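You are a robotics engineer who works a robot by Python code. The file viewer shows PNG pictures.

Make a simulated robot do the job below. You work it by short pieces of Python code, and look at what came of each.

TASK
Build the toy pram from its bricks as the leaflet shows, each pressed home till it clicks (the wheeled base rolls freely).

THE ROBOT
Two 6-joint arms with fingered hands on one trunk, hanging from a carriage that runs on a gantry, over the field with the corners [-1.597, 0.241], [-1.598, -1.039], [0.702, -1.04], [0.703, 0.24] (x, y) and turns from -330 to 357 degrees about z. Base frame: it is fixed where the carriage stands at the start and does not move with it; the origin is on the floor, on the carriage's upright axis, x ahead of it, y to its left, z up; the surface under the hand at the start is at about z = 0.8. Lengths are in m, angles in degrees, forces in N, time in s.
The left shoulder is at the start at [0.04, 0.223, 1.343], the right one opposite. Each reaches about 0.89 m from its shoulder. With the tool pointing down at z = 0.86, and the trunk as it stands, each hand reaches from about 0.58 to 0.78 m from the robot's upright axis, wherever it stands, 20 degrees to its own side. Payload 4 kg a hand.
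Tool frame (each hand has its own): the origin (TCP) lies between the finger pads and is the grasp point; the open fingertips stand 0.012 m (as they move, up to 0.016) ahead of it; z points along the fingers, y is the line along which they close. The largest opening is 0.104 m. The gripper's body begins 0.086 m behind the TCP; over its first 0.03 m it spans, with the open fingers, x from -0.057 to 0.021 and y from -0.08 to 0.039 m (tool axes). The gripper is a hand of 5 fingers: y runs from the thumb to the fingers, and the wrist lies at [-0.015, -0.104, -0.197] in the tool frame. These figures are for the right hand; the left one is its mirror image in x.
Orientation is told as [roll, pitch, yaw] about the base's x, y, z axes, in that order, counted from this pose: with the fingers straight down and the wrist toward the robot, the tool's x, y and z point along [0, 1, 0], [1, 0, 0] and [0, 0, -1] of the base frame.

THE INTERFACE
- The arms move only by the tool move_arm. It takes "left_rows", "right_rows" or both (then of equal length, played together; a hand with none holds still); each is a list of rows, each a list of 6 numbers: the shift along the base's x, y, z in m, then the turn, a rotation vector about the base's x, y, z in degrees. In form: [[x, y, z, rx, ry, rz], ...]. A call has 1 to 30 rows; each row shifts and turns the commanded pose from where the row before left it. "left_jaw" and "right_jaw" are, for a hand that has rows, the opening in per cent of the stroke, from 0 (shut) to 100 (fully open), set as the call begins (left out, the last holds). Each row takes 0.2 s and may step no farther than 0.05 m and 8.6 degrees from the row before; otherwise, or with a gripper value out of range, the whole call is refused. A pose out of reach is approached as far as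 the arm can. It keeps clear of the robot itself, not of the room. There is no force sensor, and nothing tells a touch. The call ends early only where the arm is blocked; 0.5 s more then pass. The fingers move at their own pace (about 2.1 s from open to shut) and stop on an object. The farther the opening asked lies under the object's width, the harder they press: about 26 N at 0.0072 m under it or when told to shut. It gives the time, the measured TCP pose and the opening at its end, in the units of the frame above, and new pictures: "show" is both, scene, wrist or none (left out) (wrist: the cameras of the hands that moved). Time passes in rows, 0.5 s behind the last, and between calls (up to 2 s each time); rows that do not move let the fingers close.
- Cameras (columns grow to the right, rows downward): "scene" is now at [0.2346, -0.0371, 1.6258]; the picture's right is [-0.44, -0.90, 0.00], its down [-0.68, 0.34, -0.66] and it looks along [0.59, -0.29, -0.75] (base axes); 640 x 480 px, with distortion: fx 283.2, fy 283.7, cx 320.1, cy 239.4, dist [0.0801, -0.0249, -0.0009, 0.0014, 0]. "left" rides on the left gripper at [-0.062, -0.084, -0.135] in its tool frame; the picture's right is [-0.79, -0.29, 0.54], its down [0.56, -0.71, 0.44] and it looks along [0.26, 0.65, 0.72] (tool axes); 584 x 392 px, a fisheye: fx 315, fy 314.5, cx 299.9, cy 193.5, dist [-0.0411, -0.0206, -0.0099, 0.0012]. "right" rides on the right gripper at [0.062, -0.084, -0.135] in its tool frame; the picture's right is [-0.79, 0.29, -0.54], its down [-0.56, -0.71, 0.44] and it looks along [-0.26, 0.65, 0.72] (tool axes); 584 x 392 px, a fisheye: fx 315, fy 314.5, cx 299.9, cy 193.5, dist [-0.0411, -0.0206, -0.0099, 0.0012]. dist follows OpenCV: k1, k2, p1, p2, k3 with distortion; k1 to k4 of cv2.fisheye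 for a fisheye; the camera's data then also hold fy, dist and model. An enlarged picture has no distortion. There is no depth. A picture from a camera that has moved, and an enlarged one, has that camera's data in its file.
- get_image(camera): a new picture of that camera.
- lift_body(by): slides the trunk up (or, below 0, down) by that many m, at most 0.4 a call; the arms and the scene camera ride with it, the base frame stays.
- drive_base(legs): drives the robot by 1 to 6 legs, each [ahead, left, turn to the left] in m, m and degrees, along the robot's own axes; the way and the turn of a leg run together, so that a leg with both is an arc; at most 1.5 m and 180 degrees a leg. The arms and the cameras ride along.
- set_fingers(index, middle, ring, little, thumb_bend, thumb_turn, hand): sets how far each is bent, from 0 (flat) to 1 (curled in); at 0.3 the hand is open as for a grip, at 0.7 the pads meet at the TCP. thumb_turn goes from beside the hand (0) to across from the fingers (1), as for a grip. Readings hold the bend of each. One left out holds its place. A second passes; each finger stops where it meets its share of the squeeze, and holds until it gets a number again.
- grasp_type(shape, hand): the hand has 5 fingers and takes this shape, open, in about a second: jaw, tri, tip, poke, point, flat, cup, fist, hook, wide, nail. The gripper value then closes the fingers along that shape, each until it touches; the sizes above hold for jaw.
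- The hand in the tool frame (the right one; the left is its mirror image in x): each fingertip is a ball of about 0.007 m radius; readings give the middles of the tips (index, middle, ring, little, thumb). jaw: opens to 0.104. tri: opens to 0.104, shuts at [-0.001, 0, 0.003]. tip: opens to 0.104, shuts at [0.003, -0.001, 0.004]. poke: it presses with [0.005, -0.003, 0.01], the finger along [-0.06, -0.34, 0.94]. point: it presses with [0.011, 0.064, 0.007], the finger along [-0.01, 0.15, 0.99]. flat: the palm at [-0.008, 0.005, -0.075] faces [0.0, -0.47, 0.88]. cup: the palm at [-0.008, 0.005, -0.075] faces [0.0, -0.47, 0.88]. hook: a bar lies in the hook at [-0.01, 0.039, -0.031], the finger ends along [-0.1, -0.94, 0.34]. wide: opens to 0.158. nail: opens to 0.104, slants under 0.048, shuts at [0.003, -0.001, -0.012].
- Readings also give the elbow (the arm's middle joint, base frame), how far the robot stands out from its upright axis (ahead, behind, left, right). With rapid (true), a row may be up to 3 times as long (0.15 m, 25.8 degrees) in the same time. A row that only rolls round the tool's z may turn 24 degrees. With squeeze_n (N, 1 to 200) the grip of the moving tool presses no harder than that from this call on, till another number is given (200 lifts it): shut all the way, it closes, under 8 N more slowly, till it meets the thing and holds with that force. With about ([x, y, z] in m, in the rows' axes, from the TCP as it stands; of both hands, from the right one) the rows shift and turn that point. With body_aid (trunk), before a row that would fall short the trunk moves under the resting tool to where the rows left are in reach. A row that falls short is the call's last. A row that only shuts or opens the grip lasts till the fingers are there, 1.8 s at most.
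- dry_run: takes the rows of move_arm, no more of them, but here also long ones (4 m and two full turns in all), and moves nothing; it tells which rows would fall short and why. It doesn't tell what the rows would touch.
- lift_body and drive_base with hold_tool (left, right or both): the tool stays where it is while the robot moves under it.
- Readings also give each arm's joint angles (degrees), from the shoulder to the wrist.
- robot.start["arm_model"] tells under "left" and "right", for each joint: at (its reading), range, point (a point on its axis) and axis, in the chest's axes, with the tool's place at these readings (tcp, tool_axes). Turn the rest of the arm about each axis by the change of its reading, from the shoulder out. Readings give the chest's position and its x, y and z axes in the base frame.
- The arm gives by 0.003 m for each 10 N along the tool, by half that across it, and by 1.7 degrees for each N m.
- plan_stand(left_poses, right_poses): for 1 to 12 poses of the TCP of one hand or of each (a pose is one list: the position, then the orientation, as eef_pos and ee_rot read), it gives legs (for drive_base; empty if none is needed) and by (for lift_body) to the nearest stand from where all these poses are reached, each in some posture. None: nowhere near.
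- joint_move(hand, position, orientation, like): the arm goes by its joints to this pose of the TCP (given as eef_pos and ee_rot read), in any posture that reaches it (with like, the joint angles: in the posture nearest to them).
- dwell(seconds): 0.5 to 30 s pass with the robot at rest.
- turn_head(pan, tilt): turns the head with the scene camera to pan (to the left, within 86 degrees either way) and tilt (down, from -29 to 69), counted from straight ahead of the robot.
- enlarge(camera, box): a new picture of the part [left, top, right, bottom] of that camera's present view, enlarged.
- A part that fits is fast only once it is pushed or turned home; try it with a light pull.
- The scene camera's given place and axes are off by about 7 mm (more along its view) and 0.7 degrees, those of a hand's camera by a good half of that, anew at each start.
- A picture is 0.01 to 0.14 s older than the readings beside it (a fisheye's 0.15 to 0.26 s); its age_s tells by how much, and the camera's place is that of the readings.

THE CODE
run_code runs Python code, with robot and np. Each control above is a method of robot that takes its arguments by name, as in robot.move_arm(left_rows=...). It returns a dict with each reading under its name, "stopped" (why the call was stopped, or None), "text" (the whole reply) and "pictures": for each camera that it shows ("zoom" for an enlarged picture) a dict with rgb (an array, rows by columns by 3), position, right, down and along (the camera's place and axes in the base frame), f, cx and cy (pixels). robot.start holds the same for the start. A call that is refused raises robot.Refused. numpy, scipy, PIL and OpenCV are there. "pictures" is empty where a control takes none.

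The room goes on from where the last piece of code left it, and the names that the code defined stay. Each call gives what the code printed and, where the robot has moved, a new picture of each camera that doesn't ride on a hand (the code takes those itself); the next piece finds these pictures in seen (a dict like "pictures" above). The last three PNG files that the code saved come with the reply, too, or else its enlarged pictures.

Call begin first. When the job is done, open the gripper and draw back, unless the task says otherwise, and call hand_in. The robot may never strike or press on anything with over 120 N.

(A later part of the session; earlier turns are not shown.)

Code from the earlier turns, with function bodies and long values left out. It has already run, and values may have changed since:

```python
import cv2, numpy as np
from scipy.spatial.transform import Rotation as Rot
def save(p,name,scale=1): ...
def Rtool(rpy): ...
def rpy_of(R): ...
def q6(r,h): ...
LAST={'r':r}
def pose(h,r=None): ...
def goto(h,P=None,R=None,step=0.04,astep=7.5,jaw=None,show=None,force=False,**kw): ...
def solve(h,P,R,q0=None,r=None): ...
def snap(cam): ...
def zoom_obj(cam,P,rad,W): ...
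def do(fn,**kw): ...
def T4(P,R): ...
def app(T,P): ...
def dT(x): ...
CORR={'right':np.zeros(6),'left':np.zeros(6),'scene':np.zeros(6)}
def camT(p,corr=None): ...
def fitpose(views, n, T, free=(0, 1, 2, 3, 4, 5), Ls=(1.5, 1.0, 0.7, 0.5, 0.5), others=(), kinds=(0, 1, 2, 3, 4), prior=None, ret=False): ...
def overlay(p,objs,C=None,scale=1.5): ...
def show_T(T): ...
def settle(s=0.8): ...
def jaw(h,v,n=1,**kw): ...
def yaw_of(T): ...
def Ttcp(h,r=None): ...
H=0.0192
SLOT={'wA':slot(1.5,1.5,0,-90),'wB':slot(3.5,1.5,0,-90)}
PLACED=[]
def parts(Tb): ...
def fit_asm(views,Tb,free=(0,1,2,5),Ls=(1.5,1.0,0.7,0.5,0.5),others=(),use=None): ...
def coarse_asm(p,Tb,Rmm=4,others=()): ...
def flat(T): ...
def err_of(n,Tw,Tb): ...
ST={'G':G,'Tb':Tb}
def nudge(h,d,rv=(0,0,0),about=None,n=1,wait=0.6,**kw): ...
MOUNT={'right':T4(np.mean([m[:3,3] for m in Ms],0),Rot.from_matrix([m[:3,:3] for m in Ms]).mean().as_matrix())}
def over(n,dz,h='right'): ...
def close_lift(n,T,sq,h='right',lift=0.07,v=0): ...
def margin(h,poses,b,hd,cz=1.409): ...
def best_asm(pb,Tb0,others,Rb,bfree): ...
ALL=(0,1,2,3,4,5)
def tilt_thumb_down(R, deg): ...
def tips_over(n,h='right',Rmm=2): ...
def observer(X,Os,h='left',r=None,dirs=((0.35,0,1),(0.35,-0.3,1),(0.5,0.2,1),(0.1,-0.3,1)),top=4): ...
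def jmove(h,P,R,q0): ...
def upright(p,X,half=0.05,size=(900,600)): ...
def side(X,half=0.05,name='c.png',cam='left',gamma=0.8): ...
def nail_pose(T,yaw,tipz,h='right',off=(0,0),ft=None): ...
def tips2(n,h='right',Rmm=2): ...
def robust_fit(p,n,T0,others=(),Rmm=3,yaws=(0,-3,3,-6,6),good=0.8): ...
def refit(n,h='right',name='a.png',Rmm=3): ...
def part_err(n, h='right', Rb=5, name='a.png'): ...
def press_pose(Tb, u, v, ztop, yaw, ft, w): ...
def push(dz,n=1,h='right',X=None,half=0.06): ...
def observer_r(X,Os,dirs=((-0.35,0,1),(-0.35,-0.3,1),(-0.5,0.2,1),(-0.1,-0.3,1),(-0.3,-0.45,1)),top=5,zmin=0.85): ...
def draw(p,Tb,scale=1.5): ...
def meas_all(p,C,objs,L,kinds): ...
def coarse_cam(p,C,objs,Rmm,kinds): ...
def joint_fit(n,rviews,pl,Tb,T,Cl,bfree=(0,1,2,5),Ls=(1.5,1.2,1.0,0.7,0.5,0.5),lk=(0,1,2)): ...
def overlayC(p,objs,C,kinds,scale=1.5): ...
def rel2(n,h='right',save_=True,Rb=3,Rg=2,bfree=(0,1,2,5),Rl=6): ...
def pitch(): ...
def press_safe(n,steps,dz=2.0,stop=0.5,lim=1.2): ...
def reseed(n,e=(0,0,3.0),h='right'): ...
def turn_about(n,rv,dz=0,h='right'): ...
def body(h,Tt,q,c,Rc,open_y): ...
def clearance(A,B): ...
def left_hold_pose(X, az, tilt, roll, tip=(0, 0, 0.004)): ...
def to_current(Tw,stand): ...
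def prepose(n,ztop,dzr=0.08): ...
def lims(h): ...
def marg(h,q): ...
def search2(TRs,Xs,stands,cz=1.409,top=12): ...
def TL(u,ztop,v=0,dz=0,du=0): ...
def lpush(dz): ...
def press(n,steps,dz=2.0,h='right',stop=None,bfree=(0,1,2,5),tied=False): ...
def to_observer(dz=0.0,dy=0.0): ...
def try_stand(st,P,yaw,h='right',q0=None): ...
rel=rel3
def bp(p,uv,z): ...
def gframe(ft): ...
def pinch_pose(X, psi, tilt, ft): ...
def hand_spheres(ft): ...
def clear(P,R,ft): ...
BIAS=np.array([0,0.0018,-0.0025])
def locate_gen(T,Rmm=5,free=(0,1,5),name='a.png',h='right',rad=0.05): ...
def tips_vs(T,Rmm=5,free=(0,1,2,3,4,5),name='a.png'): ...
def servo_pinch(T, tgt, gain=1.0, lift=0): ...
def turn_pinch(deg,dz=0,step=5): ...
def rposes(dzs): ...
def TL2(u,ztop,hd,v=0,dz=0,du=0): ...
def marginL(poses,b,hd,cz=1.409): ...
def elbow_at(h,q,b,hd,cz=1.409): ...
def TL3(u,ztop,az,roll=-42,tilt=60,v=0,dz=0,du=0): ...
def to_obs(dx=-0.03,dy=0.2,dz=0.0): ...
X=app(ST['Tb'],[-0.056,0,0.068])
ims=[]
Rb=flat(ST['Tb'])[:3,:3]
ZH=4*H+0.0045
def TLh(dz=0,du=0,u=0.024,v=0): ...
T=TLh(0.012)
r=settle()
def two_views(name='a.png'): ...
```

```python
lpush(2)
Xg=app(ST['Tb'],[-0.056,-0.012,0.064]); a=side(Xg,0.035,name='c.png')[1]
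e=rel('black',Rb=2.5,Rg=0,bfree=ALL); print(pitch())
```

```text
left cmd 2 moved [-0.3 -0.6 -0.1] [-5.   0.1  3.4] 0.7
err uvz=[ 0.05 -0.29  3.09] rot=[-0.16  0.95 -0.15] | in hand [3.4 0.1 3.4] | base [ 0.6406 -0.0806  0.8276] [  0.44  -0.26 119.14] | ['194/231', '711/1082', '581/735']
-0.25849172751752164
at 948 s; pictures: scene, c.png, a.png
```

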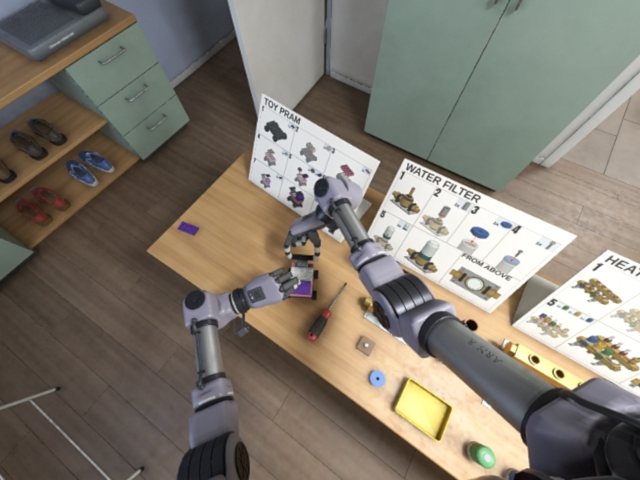

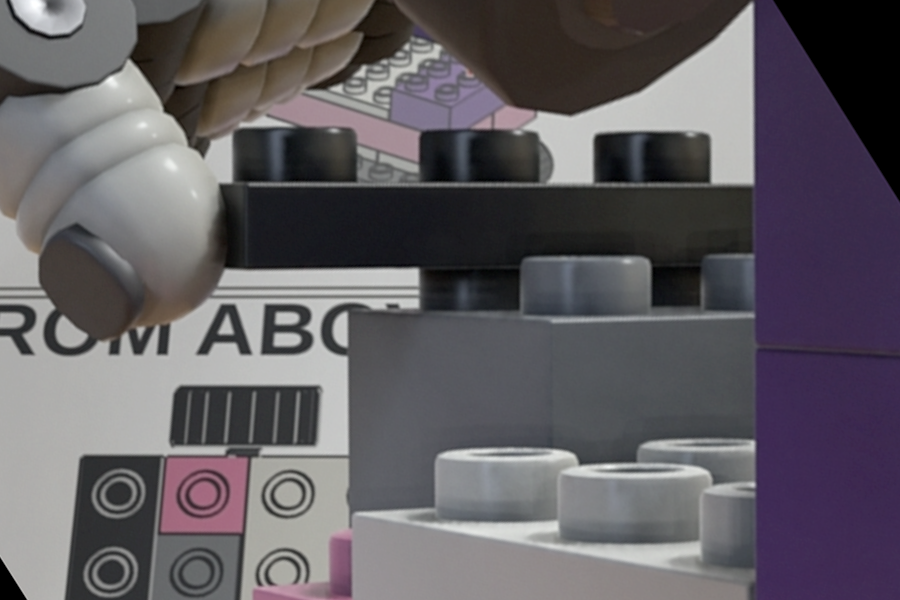

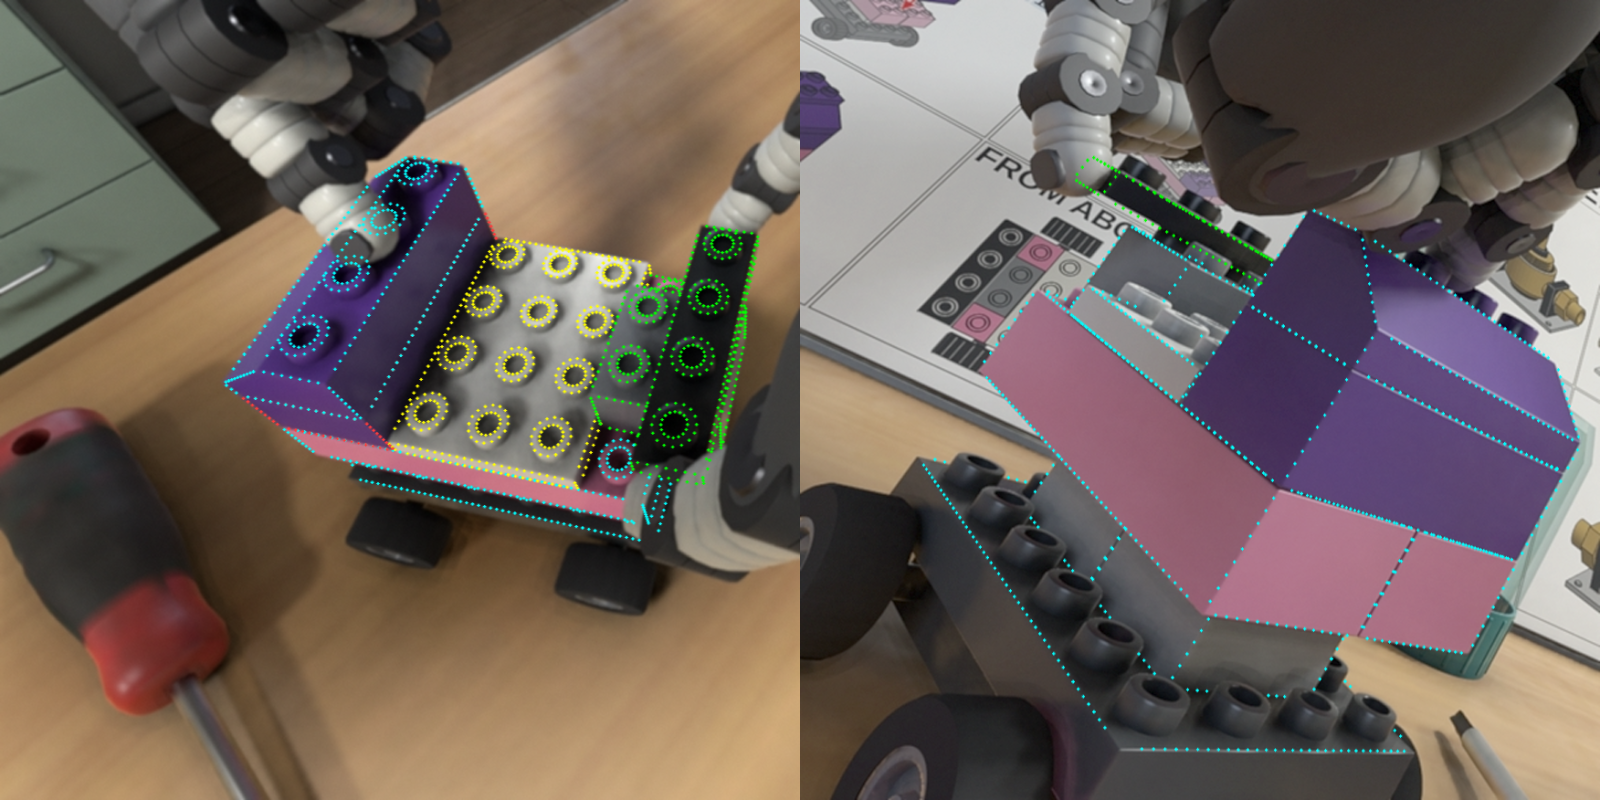

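```python
r=jaw('right',0,2,squeeze_n=12); r=settle(0.5); print(r['right_grip_width'],np.array(r['right_fingertips'])[[0,4]]*1000)
ims=[side(Xg,0.035,name=None)[1][100:400]]; ST['zc']=2.5
for i in range(2):
    r=nudge('right',[0,0,-0.0012]); ST['zc']-=1.2; print(ST['zc'],r['right_eef_pos'],r['right_grip_width'],(np.array(r['right_fingertips'])[[0,4]]*1000).ravel())
    ims.append(side(Xg,0.035,name=None)[1][100:400])
save(np.vstack(ims),'c.png')
```

```text
0.0574 [[  8.8  32.9   4.1]
 [ -1.5 -39.6   2. ]]
1.3 [0.6693, -0.135, 0.8945] 0.0573 [  8.8  32.9   4.1   0.1 -38.8   2.9]
0.10000000000000009 [0.6698, -0.1344, 0.8956] 0.0567 [  8.8  32.9   4.1   0.1 -38.8   2.9]
at 952 s; pictures: scene, c.png
```

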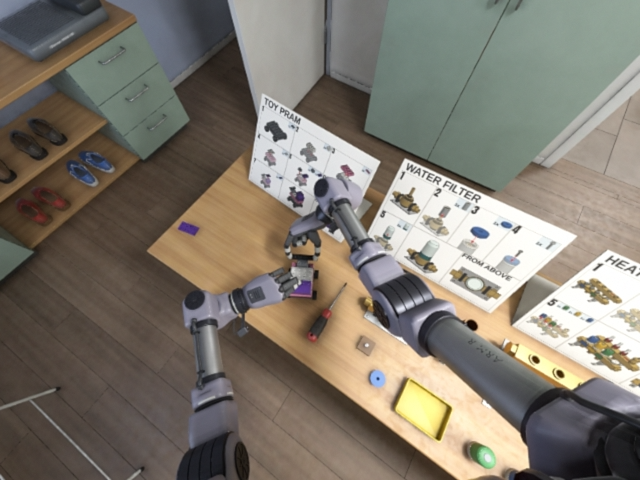

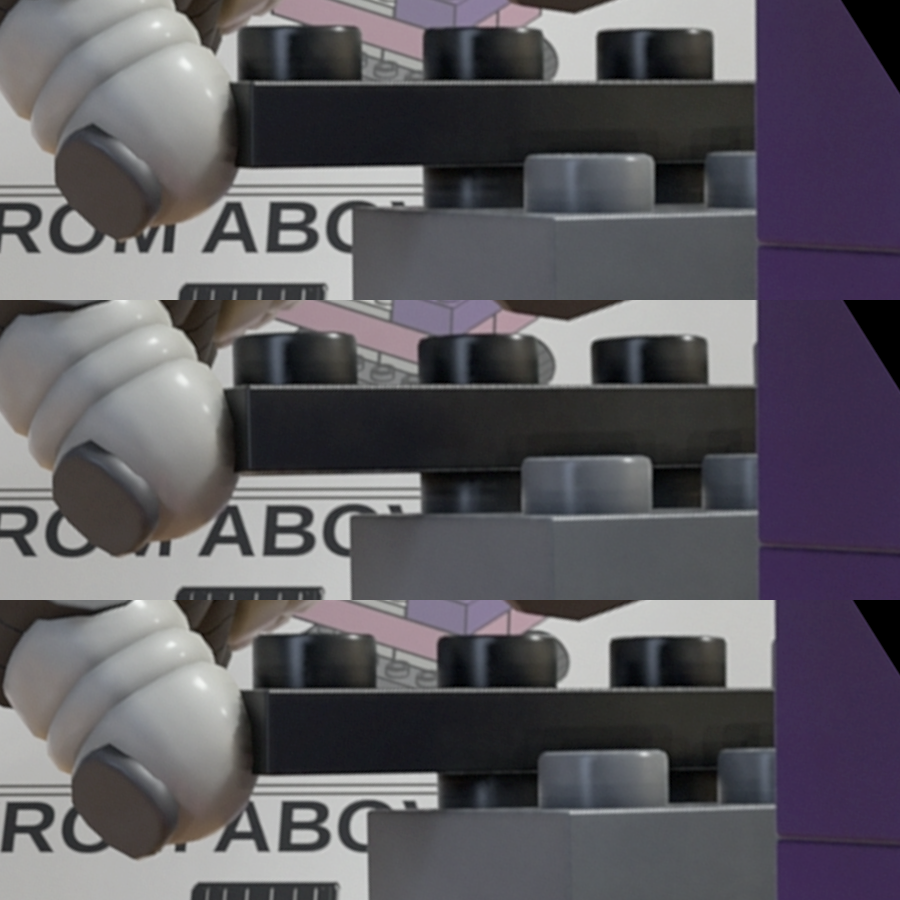

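```python
def part_tilt(n):
    pl=ST['pl']; Cl=ST['Cl']; Tb=ST['Tb']; objs=[(m,Tm) for m,Tm in parts(Tb) if m!=n]+([('black',ST['T'])] if n!='black' and 'black' not in PLACED else [])
    q=dict(pl); Cq=Cl@np.linalg.inv(dT(CORR['left'])); q['position']=Cq[:3,3]; q['right'],q['down'],q['along']=Cq[:3,0],Cq[:3,1],Cq[:3,2]
    T,i=fitpose([q],n,Tb@SLOT[n],free=(2,3),others=objs,kinds=(0,1,2),Ls=(1,0.7,0.5,0.5)); e=err_of(n,T,Tb); print(n,'dz %.2f pitch %.2f'%(e[2],e[4]),i)
e=rel('black',Rb=2.5,Rg=0,bfree=ALL); print(pitch()); part_tilt('grey')
side(app(ST['Tb'],[-0.045,-0.012,0.055]),0.04)
```

```text
err uvz=[ 0.64 -0.73  1.95] rot=[-0.74 -3.21  0.06] | in hand [4.2 0.1 3.2] | base [ 0.6405 -0.0811  0.8287] [  0.45  -0.46 119.18] | ['158/223', '724/1085', '568/717']
-0.45637983018721323
grey dz -0.02 pitch -1.73 {'n': 52, 'nvis': 58, 'inl': 49, 'med': 0.061374603062610306}
at 952 s; pictures: a.png, c.png
```

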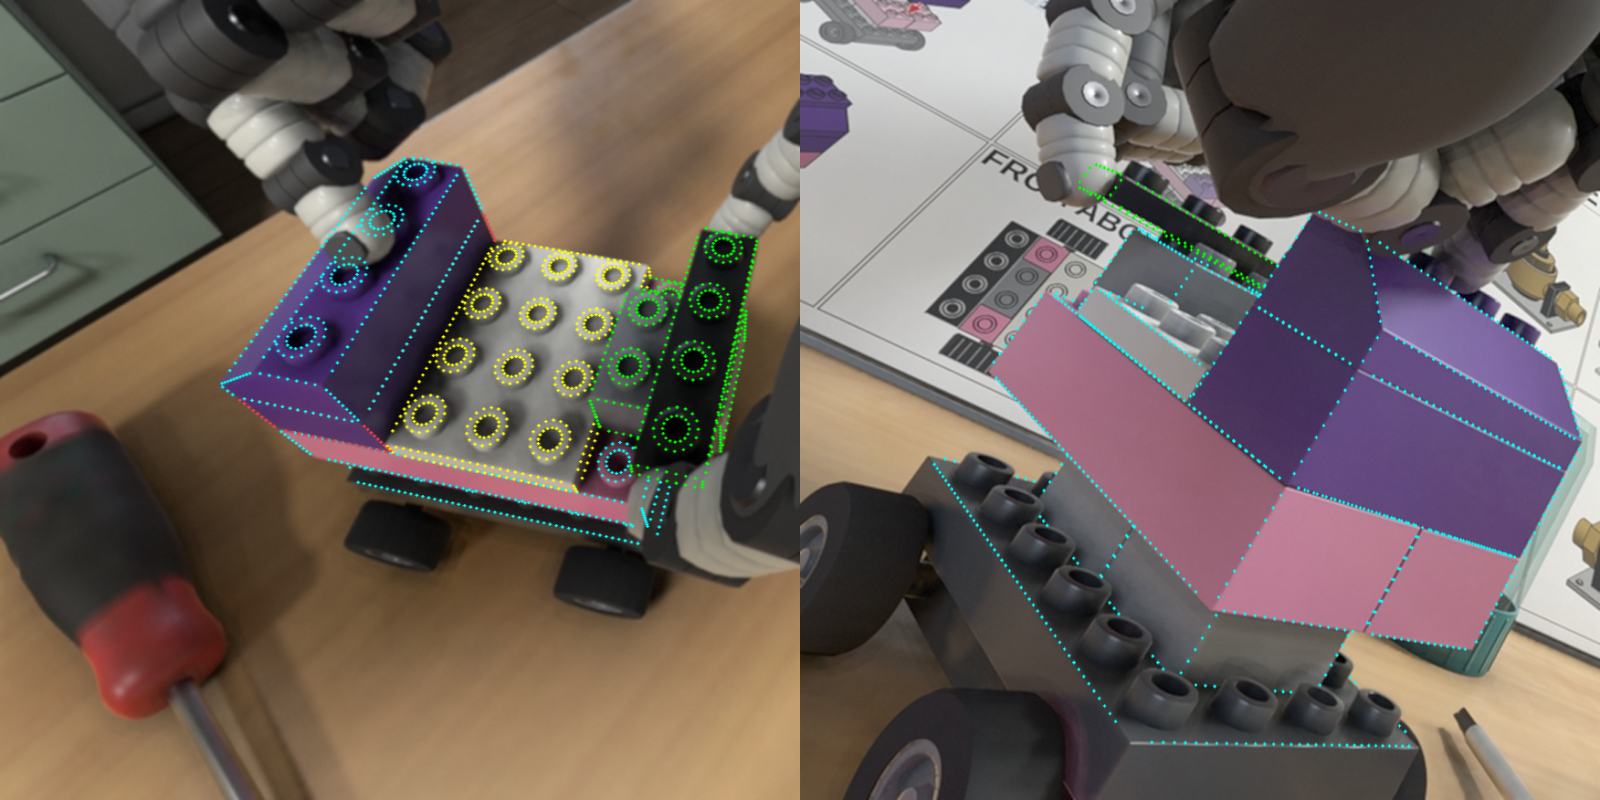

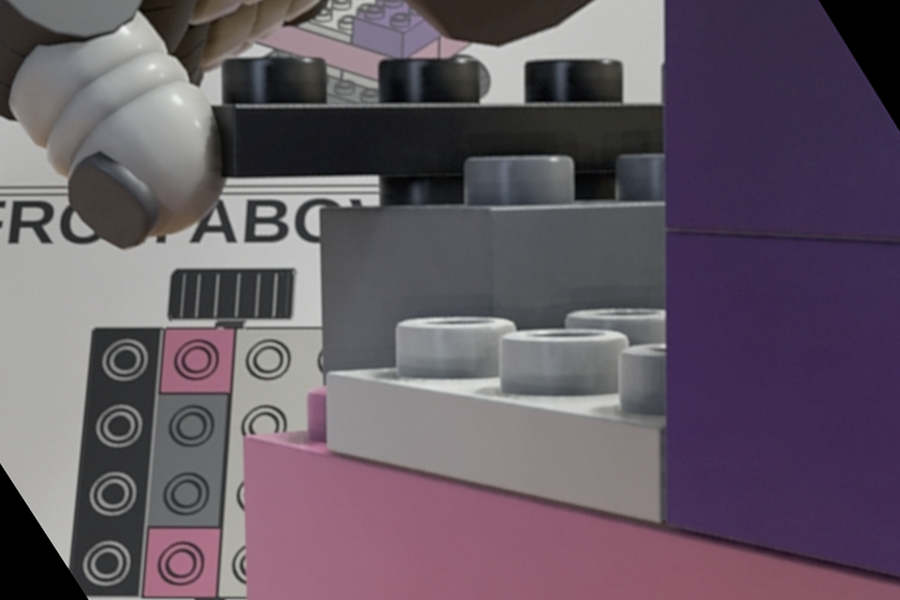

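```python
nudge('right',[0,0,0.003],n=2); ST['zc']+=3
e=rel('black',Rb=2.5,Rg=0,bfree=ALL); print(pitch()); part_tilt('grey')
side(app(ST['Tb'],[-0.045,-0.012,0.055]),0.04)
```

```text
err uvz=[0.51 0.07 3.2 ] rot=[ 0.53 -1.04  0.37] | in hand [ 3.8 -0.6  2.9] | base [ 0.64   -0.082   0.8276] [  0.44   0.11 119.16] | ['140/224', '744/1092', '579/731']
0.10512459742527289
grey dz 0.29 pitch -1.59 {'n': 45, 'nvis': 58, 'inl': 35, 'med': 0.07592856048814288}
at 953 s; pictures: scene, a.png, c.png
```

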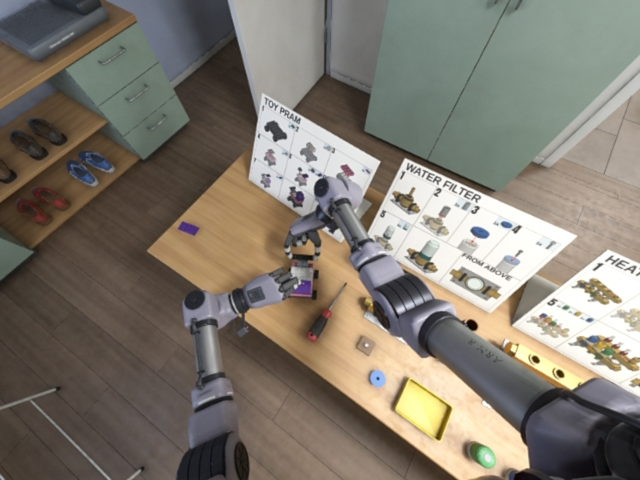

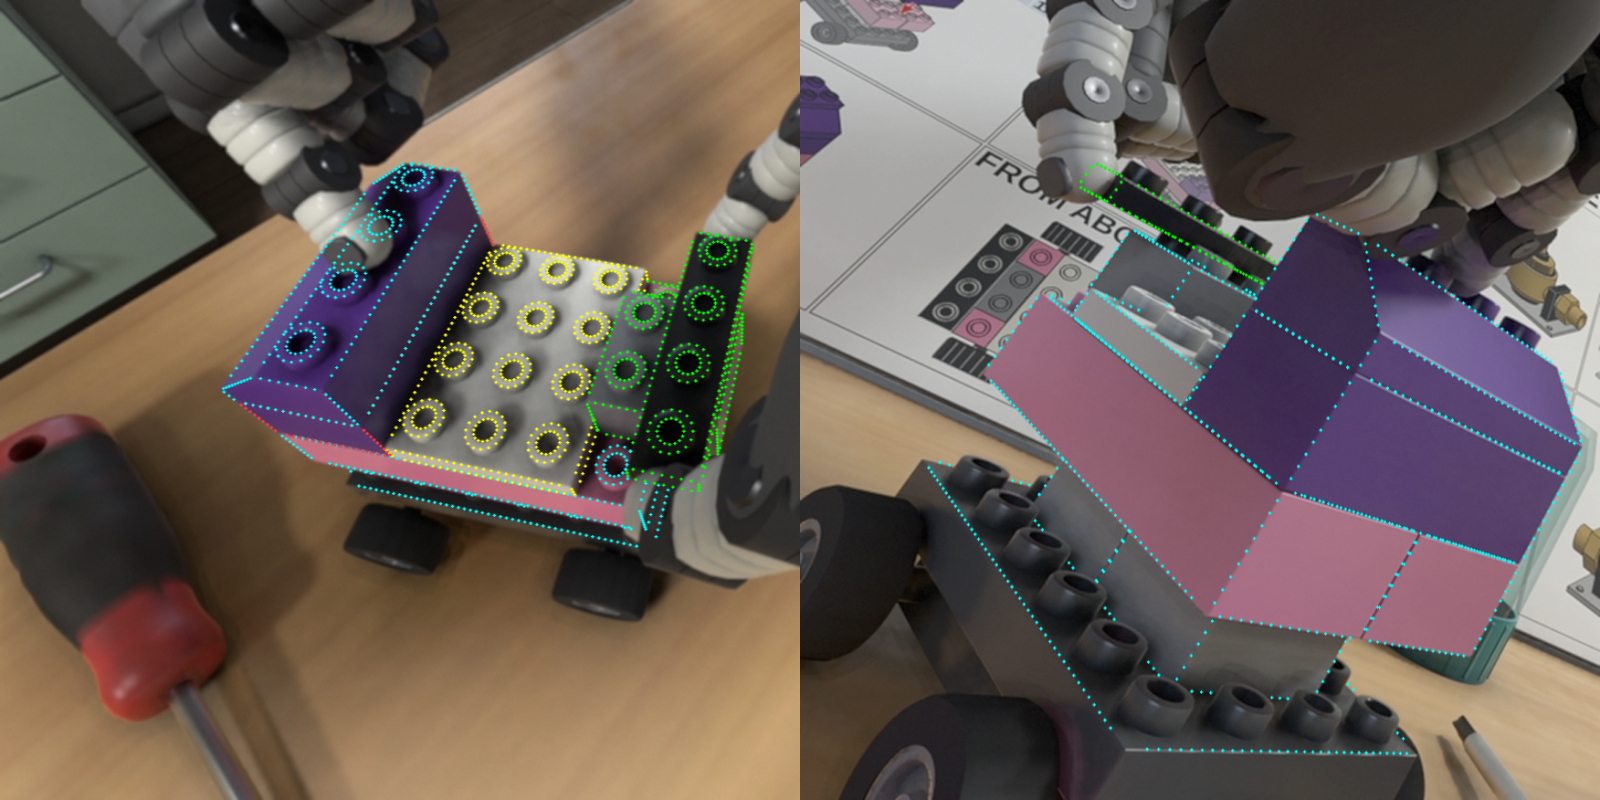

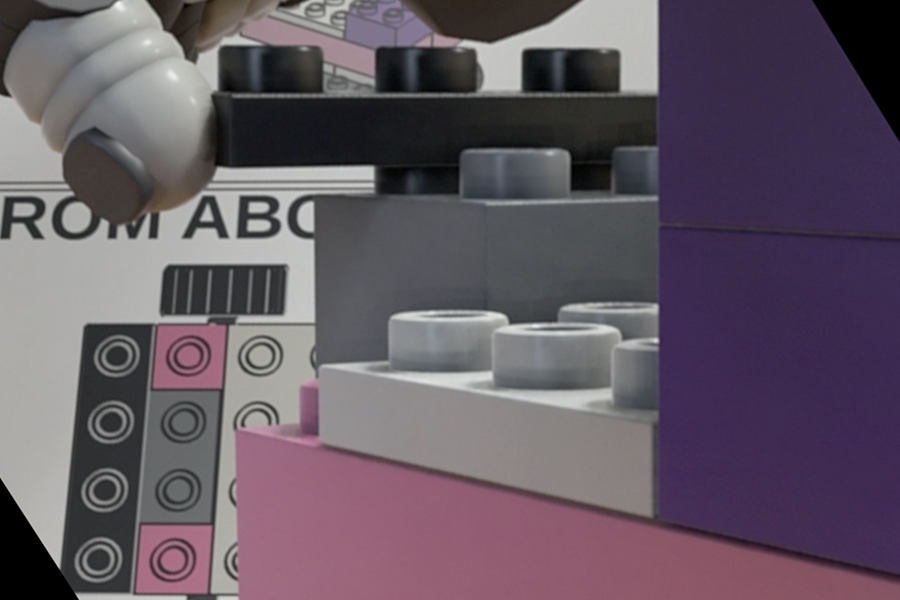

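```python
nudge('right',[0,0,-0.0005],wait=0)
jaw('right',76,1); jaw('right',76,3); settle(0.5); a=side(Xg,0.035,name=None)[1][100:400]
goto('right',pose('right')[0]+[0,0,0.02],step=0.005); goto('right',pose('right')[0]+[0,0,0.035],step=0.012); settle(0.5)
b=side(Xg,0.035,name=None)[1][100:400]; save(np.vstack([a,b]),'c.png')
do('grasp_type',shape='jaw',hand='right'); r=jaw('right',50,6,squeeze_n=26); r=settle(0.5); FJ=np.array(r['right_fingertips']); print(FJ*1000,r['right_bend'])
print(np.array(r['left_fingertips'])*1000)
```

```text
[[  9.2  32.6   3.2]
 [-10.2  33.4   3.3]
 [-28.8  33.8   1.3]
 [-49.3  34.1 -12.4]
 [ -0.6 -34.    3.4]] [0.5, 0.5, 0.49, 0.5, 0.5, 1.0]
[[ -6.5   2.8   4.7]
 [ 10.5  -3.5 -46. ]
 [ 25.9  -7.1 -54.5]
 [ 42.4  -9.5 -60.7]
 [ -6.4  -3.  -40.9]]
at 964 s; pictures: scene, c.png
```

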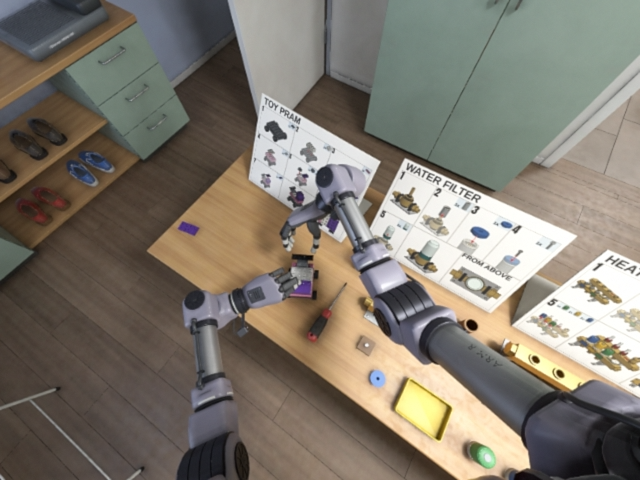

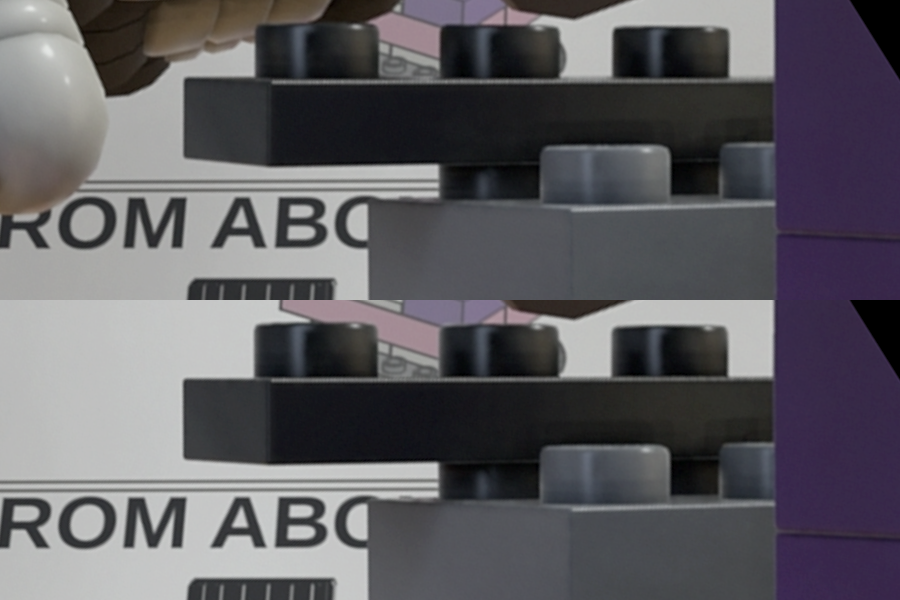

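```python
Tb=flat(ST['Tb'])
def two_tip_pose(Tb,ft,dz=0.0,tilt=19,um=-0.0388):
    R=Rtool([0,0,yaw_of(Tb)-90])@Rot.from_euler('y',-tilt,degrees=True).as_matrix()
    c=app(Tb,[um,0,0.064+0.0045+0.0062+0.0011+dz])-R@BIAS
    return c-R@ft[1],R
def jaw_spheres(ft):
    S=[(t,0.008) for t in ft]
    for t in ft[:4]:
        S+=[(t+[0,0.008,-0.02],0.010),(np.array([t[0],0.047,t[2]-0.048]),0.011),(np.array([t[0],0.028,-0.09]),0.013)]
    S+=[(ft[4]+[0,-0.012,-0.022],0.011),([0,-0.052,-0.055],0.015),([0,-0.058,-0.10],0.024),([0,-0.02,-0.125],0.026),([-0.015,-0.104,-0.197],0.05),([0.062,-0.084,-0.135],0.024)]
    return np.array([s[0] for s in S],float),np.array([s[1] for s in S])
def hands_gap(P,R,ft):
    c,r_=jaw_spheres(ft); w=c@R.T+P
    fl=np.array(LAST['r']['left_fingertips'])*[-1,1,1]; cl,rl=hand_spheres(fl); wl=app(Ttcp('left'),cl*[-1,1,1])
    D=np.linalg.norm(w[:,None]-wl[None],axis=2)-r_[:,None]-rl[None]; i,j=np.unravel_index(D.argmin(),D.shape); return round(D.min()*1000),i,j
for dz in (0.04,0.015,0,-0.008):
    P,R=two_tip_pose(Tb,FJ,dz); print(dz,P.round(4),rpy_of(R).round(1),hands_gap(P,R,FJ),solve('right',P,R)[:2])
P,R=two_tip_pose(Tb,FJ); print((app(np.linalg.inv(Tb)@T4(P+R@BIAS,R),FJ)*1000).round(1))
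```

```text
0.04 [ 0.6233 -0.1244  0.9409] [-19.    0.   29.2] (18, np.int64(6), np.int64(9)) (array([  2.3439, -11.6   , 108.8454,   6.4209, -80.7109, -74.2806]), np.float64(0.0911386131327784))
0.015 [ 0.6233 -0.1244  0.9159] [-19.    0.   29.2] (22, np.int64(6), np.int64(17)) (array([  1.4163, -11.6   , 105.1077,   8.0443, -76.1265, -74.7461]), np.float64(0.07988529560755318))
0 [ 0.6233 -0.1244  0.9009] [-19.    0.   29.2] (18, np.int64(7), np.int64(9)) (array([  1.0399, -11.6   , 102.7197,   8.9979, -73.4012, -75.0799]), np.float64(0.07319809085811962))
-0.008 [ 0.6233 -0.1244  0.8929] [-19.    0.   29.2] (17, np.int64(7), np.int64(9)) (array([  0.8935, -11.6   , 101.4005,   9.5033, -71.9548, -75.2765]), np.float64(0.06964824787451443))
[[-20.4   0.8  69.6]
 [-38.8  -0.   75.8]
 [-55.7  -0.4  83.7]
 [-70.7  -0.7 103.4]
 [-29.8  67.4  72.6]]
at 964 s; pictures: none, as the robot has not moved
```

```python
RP2=[two_tip_pose(Tb,FJ,dz) for dz in (0.035,-0.008)]
for hd in (-16,-19,-22,-25,-28):
    for x in (0.08,0.12,0.16,0.20):
        b=(x,0.234); mr,Qr=margin('right',RP2,b,hd); bl=(-2,)
        if mr<0: print(hd,x,'right -'); continue
        for az in (-80,-90,-100):
            for tilt,roll in ((60,-33),(60,-20),(68,-25)):
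                LP=[TL3(0.024,ZH,az,roll,tilt,dz=0.03,du=0.02),TL3(0.024,ZH,az,roll,tilt,dz=-0.006)]
                ml,Ql=marginL(LP,b,hd)
                if ml>bl[0]: bl=(round(float(ml),1),az,tilt,roll,Ql and Ql[1])
        print(hd,x,round(mr,1),Qr[1],bl)
```

```text
-16 0.08 4.9 [ 22.  -6.  72.  10. -57. -54.] (-1.0, -80, 60, -33, None)
-16 0.12 5.7 [ 15.  -5.  83.  11. -60. -54.] (-1.0, -80, 60, -33, None)
-16 0.16 6.7 [  9.  -4.  92.  12. -63. -54.] (-1.0, -80, 60, -33, None)
-16 0.2 8.2 [  2.  -3.  99.  13. -64. -54.] (-1.0, -80, 60, -33, None)
-19 0.08 1.7 [ 25.  -9.  69.   9. -56. -56.] (-1.0, -80, 60, -33, None)
-19 0.12 2.3 [ 18.  -8.  80.   9. -60. -57.] (-1.0, -80, 60, -33, None)
-19 0.16 3.2 [ 11.  -8.  89.  10. -63. -57.] (-1.0, -80, 60, -33, None)
-19 0.2 4.5 [  5.  -6.  97.  12. -65. -58.] (-1.0, -80, 60, -33, None)
-22 0.08 right -
-22 0.12 right -
-22 0.16 right -
-22 0.2 0.9 [  7. -10.  94.  11. -65. -61.] (1.1, -80, 68, -25, array([  22.,  -10.,   45.,  101.,  -73., -141.]))
-25 0.08 right -
-25 0.12 right -
-25 0.16 right -
-25 0.2 right -
-28 0.08 right -
-28 0.12 right -
-28 0.16 right -
-28 0.2 right -
at 964 s; pictures: none, as the robot has not moved
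```

```python
def two_tip_pose2(Tb,ft,dz=0.0,phi=30,tilt=19,um=-0.0388):
    P,R=two_tip_pose(Tb,ft,dz,tilt,um); a=P+R@ft[1]; ax=R@(ft[1]-ft[2]); ax/=np.linalg.norm(ax)
    Q=Rot.from_rotvec(-np.radians(phi)*ax).as_matrix(); R2=Q@R
    c=app(Tb,[um,0,0.064+0.0045+0.0062+0.0011+dz])-R2@BIAS
    return c-R2@ft[1],R2
b=LAST['r']['robot x, y, heading']
for phi in (20,28,35,42):
    poses=[two_tip_pose2(Tb,FJ,dz,phi) for dz in (0.035,-0.008)]
    P,R=poses[1]; c,r_=jaw_spheres(FJ); w=c@R.T+P; q=app(np.linalg.inv(Tb),w)*1000
    print(phi,rpy_of(R).round(1),margin('right',poses,b[:2],b[2]),hands_gap(P,R,FJ),'wrist',w[-2].round(3),'cam',w[-1].round(3),'thumb',q[4].round(0),q[17].round(0),q[18].round(0),'index',q[0].round(0))
```

```text
20 [-20.  -18.1  37.9] (np.float64(7.2077322598801805), [array([ -0.,  -4., 106.,  43., -71., -79.]), array([ -0.,  -4.,  98.,  46., -65., -85.])]) (17, np.int64(6), np.int64(0)) wrist [ 0.47  -0.183  1.031] cam [ 0.474 -0.115  0.956] thumb [-40.  65.  41.] [-36.  83.  57.] [-25. 101.  87.] index [-22.   2.  59.]
28 [-21.2 -25.2  41.7] (np.float64(12.843792336455916), [array([ -0.,   1., 102.,  58., -67., -85.]), array([  1.,   2.,  94.,  61., -63., -92.])]) (19, np.int64(6), np.int64(0)) wrist [ 0.461 -0.202  1.005] cam [ 0.469 -0.129  0.936] thumb [-44.  60.  33.] [-41.  81.  46.] [-31. 104.  74.] index [-22.   2.  58.]
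35 [-22.8 -31.4  45.5] (np.float64(16.71869559834844), [array([  1.,   5.,  97.,  71., -65., -92.]), array([   3.,    5.,   88.,   74.,  -63., -100.])]) (21, np.int64(6), np.int64(0)) wrist [ 0.457 -0.218  0.98 ] cam [ 0.467 -0.141  0.916] thumb [-47.  56.  27.] [-45.  78.  38.] [-37. 104.  63.] index [-22.   2.  58.]
42 [-25.1 -37.4  49.7] (np.float64(19.30640183290481), [array([   3.,    8.,   90.,   83.,  -65., -101.]), array([   5.,    8.,   80.,   87.,  -65., -110.])]) (23, np.int64(6), np.int64(0)) wrist [ 0.456 -0.233  0.955] cam [ 0.468 -0.152  0.896] thumb [-50.  50.  21.] [-49.  74.  29.] [-42. 103.  51.] index [-22.   2.  58.]
at 964 s; pictures: none, as the robot has not moved
```

```python
P,R=two_tip_pose2(Tb,FJ,0.05,22); P0,Ra=pose('right')
print([hands_gap(P0+(P-P0)*s,Rot.from_rotvec(s*Rot.from_matrix(R@Ra.T).as_rotvec()).as_matrix()@Ra,FJ)[0] for s in np.linspace(0,1,6)])
goto('right',P,R,astep=6,step=0.02)
P,R=two_tip_pose2(Tb,FJ,0.008,22); goto('right',P,R,step=0.008); r=settle()
print((pose('right')[0]-P)*1000,q6(r,'right'))
def tips_in_pram(name='a.png',Rb=4):
    W=snap('right'); Tb=flat(ST['Tb']); pb=zoom_obj('right',app(Tb,[-0.01,0,0.05]),0.085,W)
    Tb=coarse_asm(pb,Tb,Rb); Tb,i=fit_asm([pb],Tb,free=(0,1,2,5)); ST['Tb']=Tb
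    Tt=camT(pb)@np.linalg.inv(MOUNT['right']); Tt[:3,3]+=Tt[:3,:3]@BIAS
    print(show_T(Tb),i,'\ntips',(app(np.linalg.inv(Tb)@Tt,np.array(LAST['r']['right_fingertips']))*1000).round(1).tolist())
    if name: save(overlay(pb,parts(Tb)),name)
    return pb
pb=tips_in_pram()
side(app(ST['Tb'],[-0.045,-0.005,0.075]),0.045)
```

```text
[60, 57, 52, 46, 38, 30]
[ 0.5445  0.5149 -1.5664] [ -0.7  -2.7 100.6  47.9 -66.3 -83.9]
p=[ 0.6399 -0.0803  0.8292] rpy=[  0.     0.   119.15] {'n': 1089, 'inl': 634, 'med': 0.164} 
tips [[-23.4, 1.2, 75.2], [-41.6, -0.4, 81.7], [-58.5, -0.8, 89.6], [-73.9, 3.2, 108.5], [-43.2, 62.6, 55.7]]
at 969 s; pictures: scene, a.png, c.png
```

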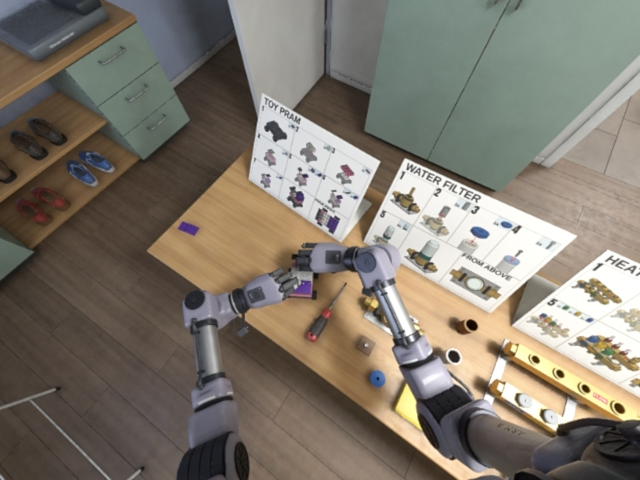

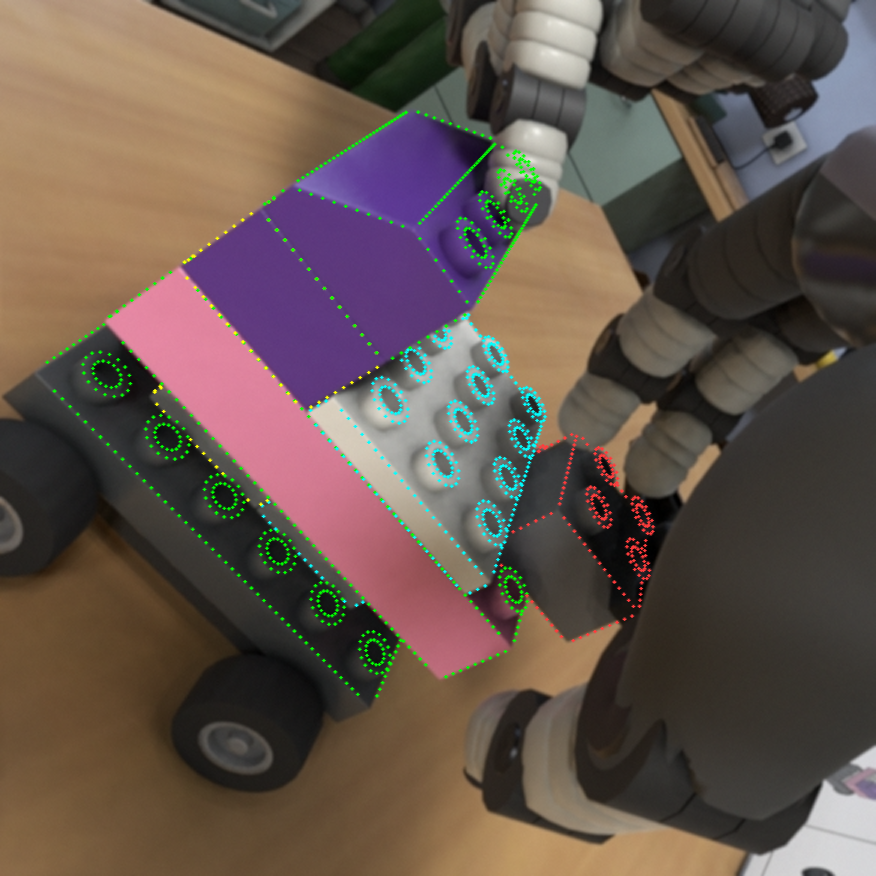

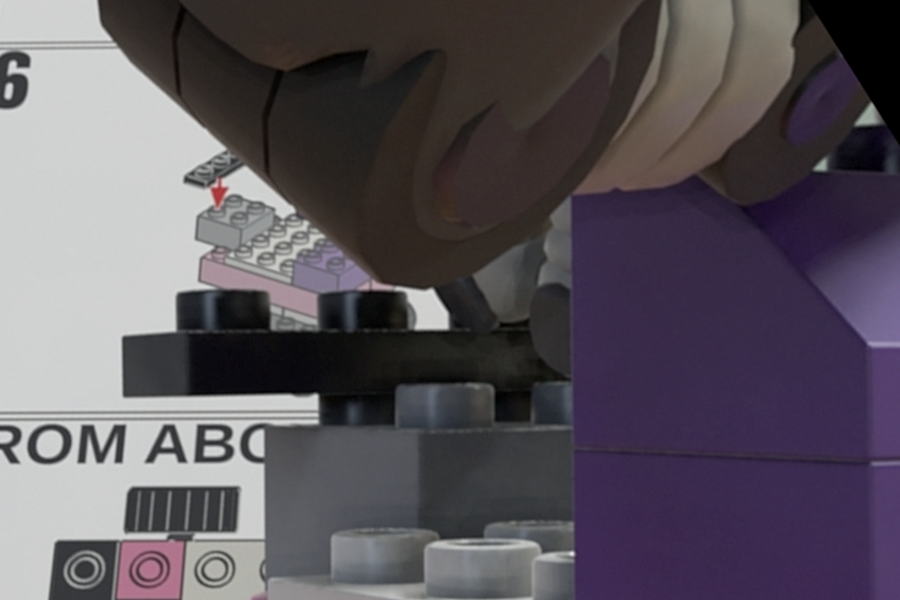

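```python
Rb=flat(ST['Tb'])[:3,:3]
lpush(1.5)
nudge('right',Rb@np.array([0.0028,0.0004,-0.003]),n=2); pb=tips_in_pram(name=None,Rb=3)
Xg=app(ST['Tb'],[-0.050,-0.005,0.068]); ims=[]
for dz in (3,2,2):
    r=nudge('right',[0,0,-dz/1000],n=2); print(r['right_eef_pos'],(np.array(r['right_fingertips'])[:3]*1000).ravel())
    ims.append(side(Xg,0.035,name=None)[1][130:430])
save(np.vstack(ims),'c.png'); pb=tips_in_pram(Rb=3)
```

```text
left cmd 1.5 moved [1.7 1.7 0.6] [-6.5  2.8  4.7] 0.69
p=[ 0.6385 -0.0794  0.8291] rpy=[  0.     0.   119.12] {'n': 1141, 'inl': 700, 'med': 0.15} 
tips [[-21.0, 1.0, 71.9], [-39.3, -0.6, 78.4], [-56.2, -1.0, 86.4], [-71.6, 2.9, 105.2], [-40.8, 62.3, 52.4]]
[0.6258, -0.1272, 0.8911] [  9.2  32.6   3.2 -10.2  33.4   3.3 -28.8  33.8   1.3]
[0.6266, -0.1267, 0.8881] [  9.2  32.6   3.2 -10.2  33.4   3.3 -28.9  33.3   0. ]
[0.6276, -0.1282, 0.888] [  9.2  32.6   3.2 -10.2  33.4   3.3 -28.6  33.    0.3]
p=[ 0.6403 -0.0793  0.8291] rpy=[  0.     0.   118.91] {'n': 1005, 'inl': 614, 'med': 0.15} 
tips [[-21.4, 1.2, 66.9], [-39.7, -0.4, 73.5], [-56.2, 0.3, 82.0], [-71.9, 3.1, 100.3], [-41.5, 62.4, 47.2]]
at 975 s; pictures: scene, c.png, a.png
```

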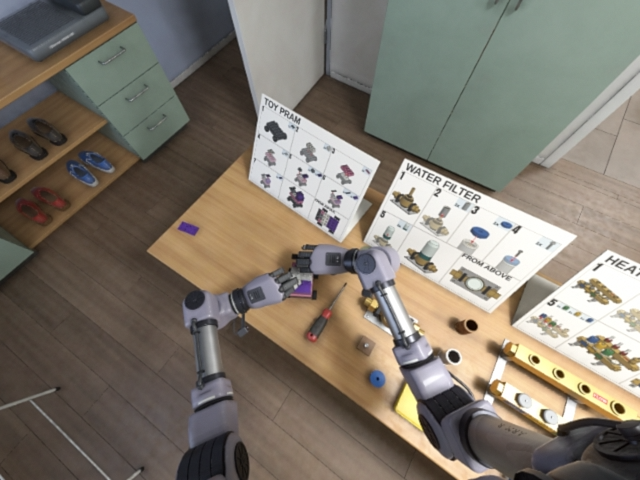

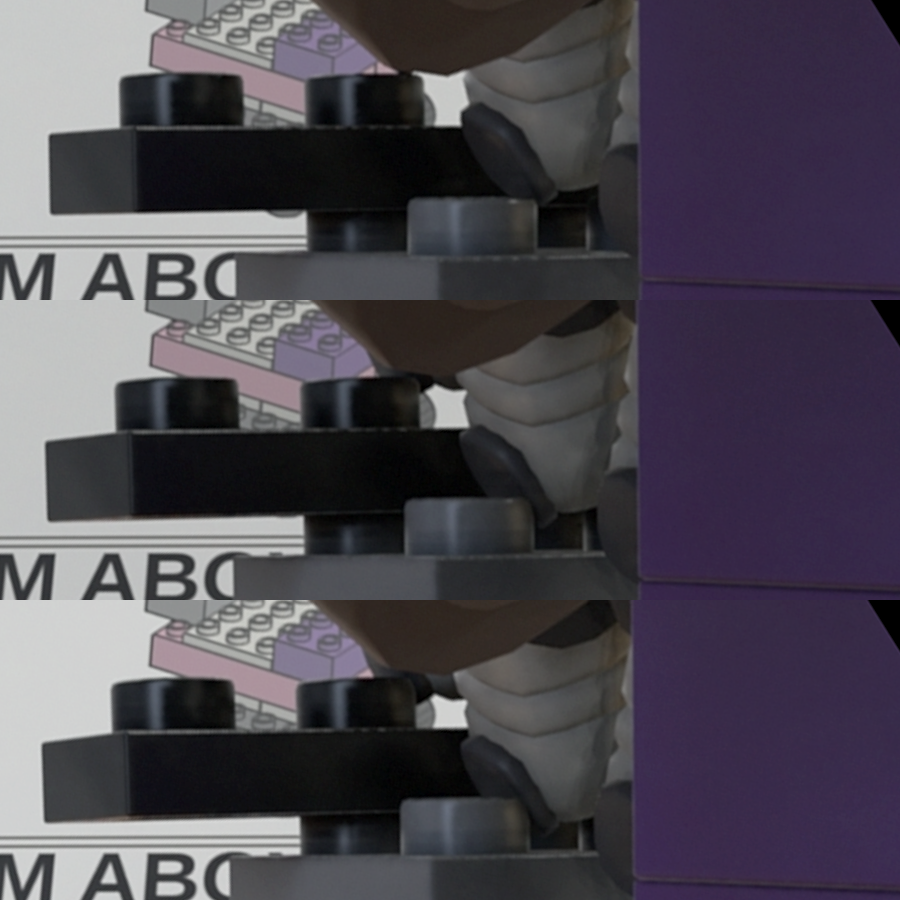

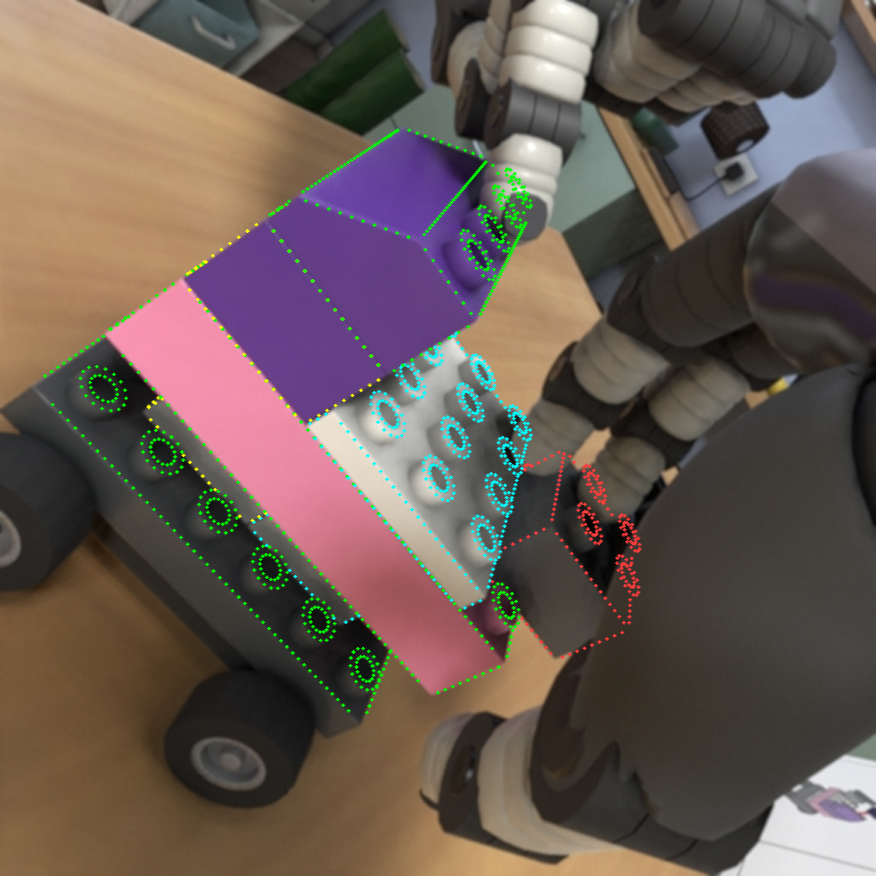

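```python
ims=[]
for dz,du in ((1.5,1.0),(1.5,0.3),(1.5,0)):
    r=nudge('right',Rb@np.array([du/1000,0,-dz/1000]),n=2); print(r['right_eef_pos'],(np.array(r['right_fingertips'])[:3]*1000).ravel(),r['left_eef_pos'],r['left_fingertips'][0])
    ims.append(side(Xg,0.035,name=None)[1][130:430])
save(np.vstack(ims),'c.png'); pb=tips_in_pram(Rb=3)
```

```text
[0.6261, -0.1276, 0.8874] [  9.2  32.6   3.2 -10.2  33.4   3.3 -27.9  33.6   0.3] [0.6336, -0.0592, 0.9193] [-0.0065, 0.0028, 0.0047]
[0.6259, -0.1269, 0.8868] [  9.2  32.6   3.2  -9.9  32.    4.4 -29.4  33.2   0. ] [0.6337, -0.0594, 0.9193] [-0.006, 0.0023, 0.0039]
[0.6257, -0.1272, 0.8867] [  9.2  32.6   3.2  -9.9  32.    4.4 -28.9  34.7   0.6] [0.6338, -0.0596, 0.9193] [-0.006, 0.0023, 0.0039]
p=[ 0.6382 -0.0807  0.8274] rpy=[  0.     0.   118.97] {'n': 1076, 'inl': 661, 'med': 0.153} 
tips [[-21.0, 1.4, 66.2], [-39.5, 0.7, 71.3], [-55.9, -1.0, 81.9], [-71.4, 3.7, 99.8], [-41.0, 62.4, 46.0]]
at 979 s; pictures: scene, c.png, a.png
```

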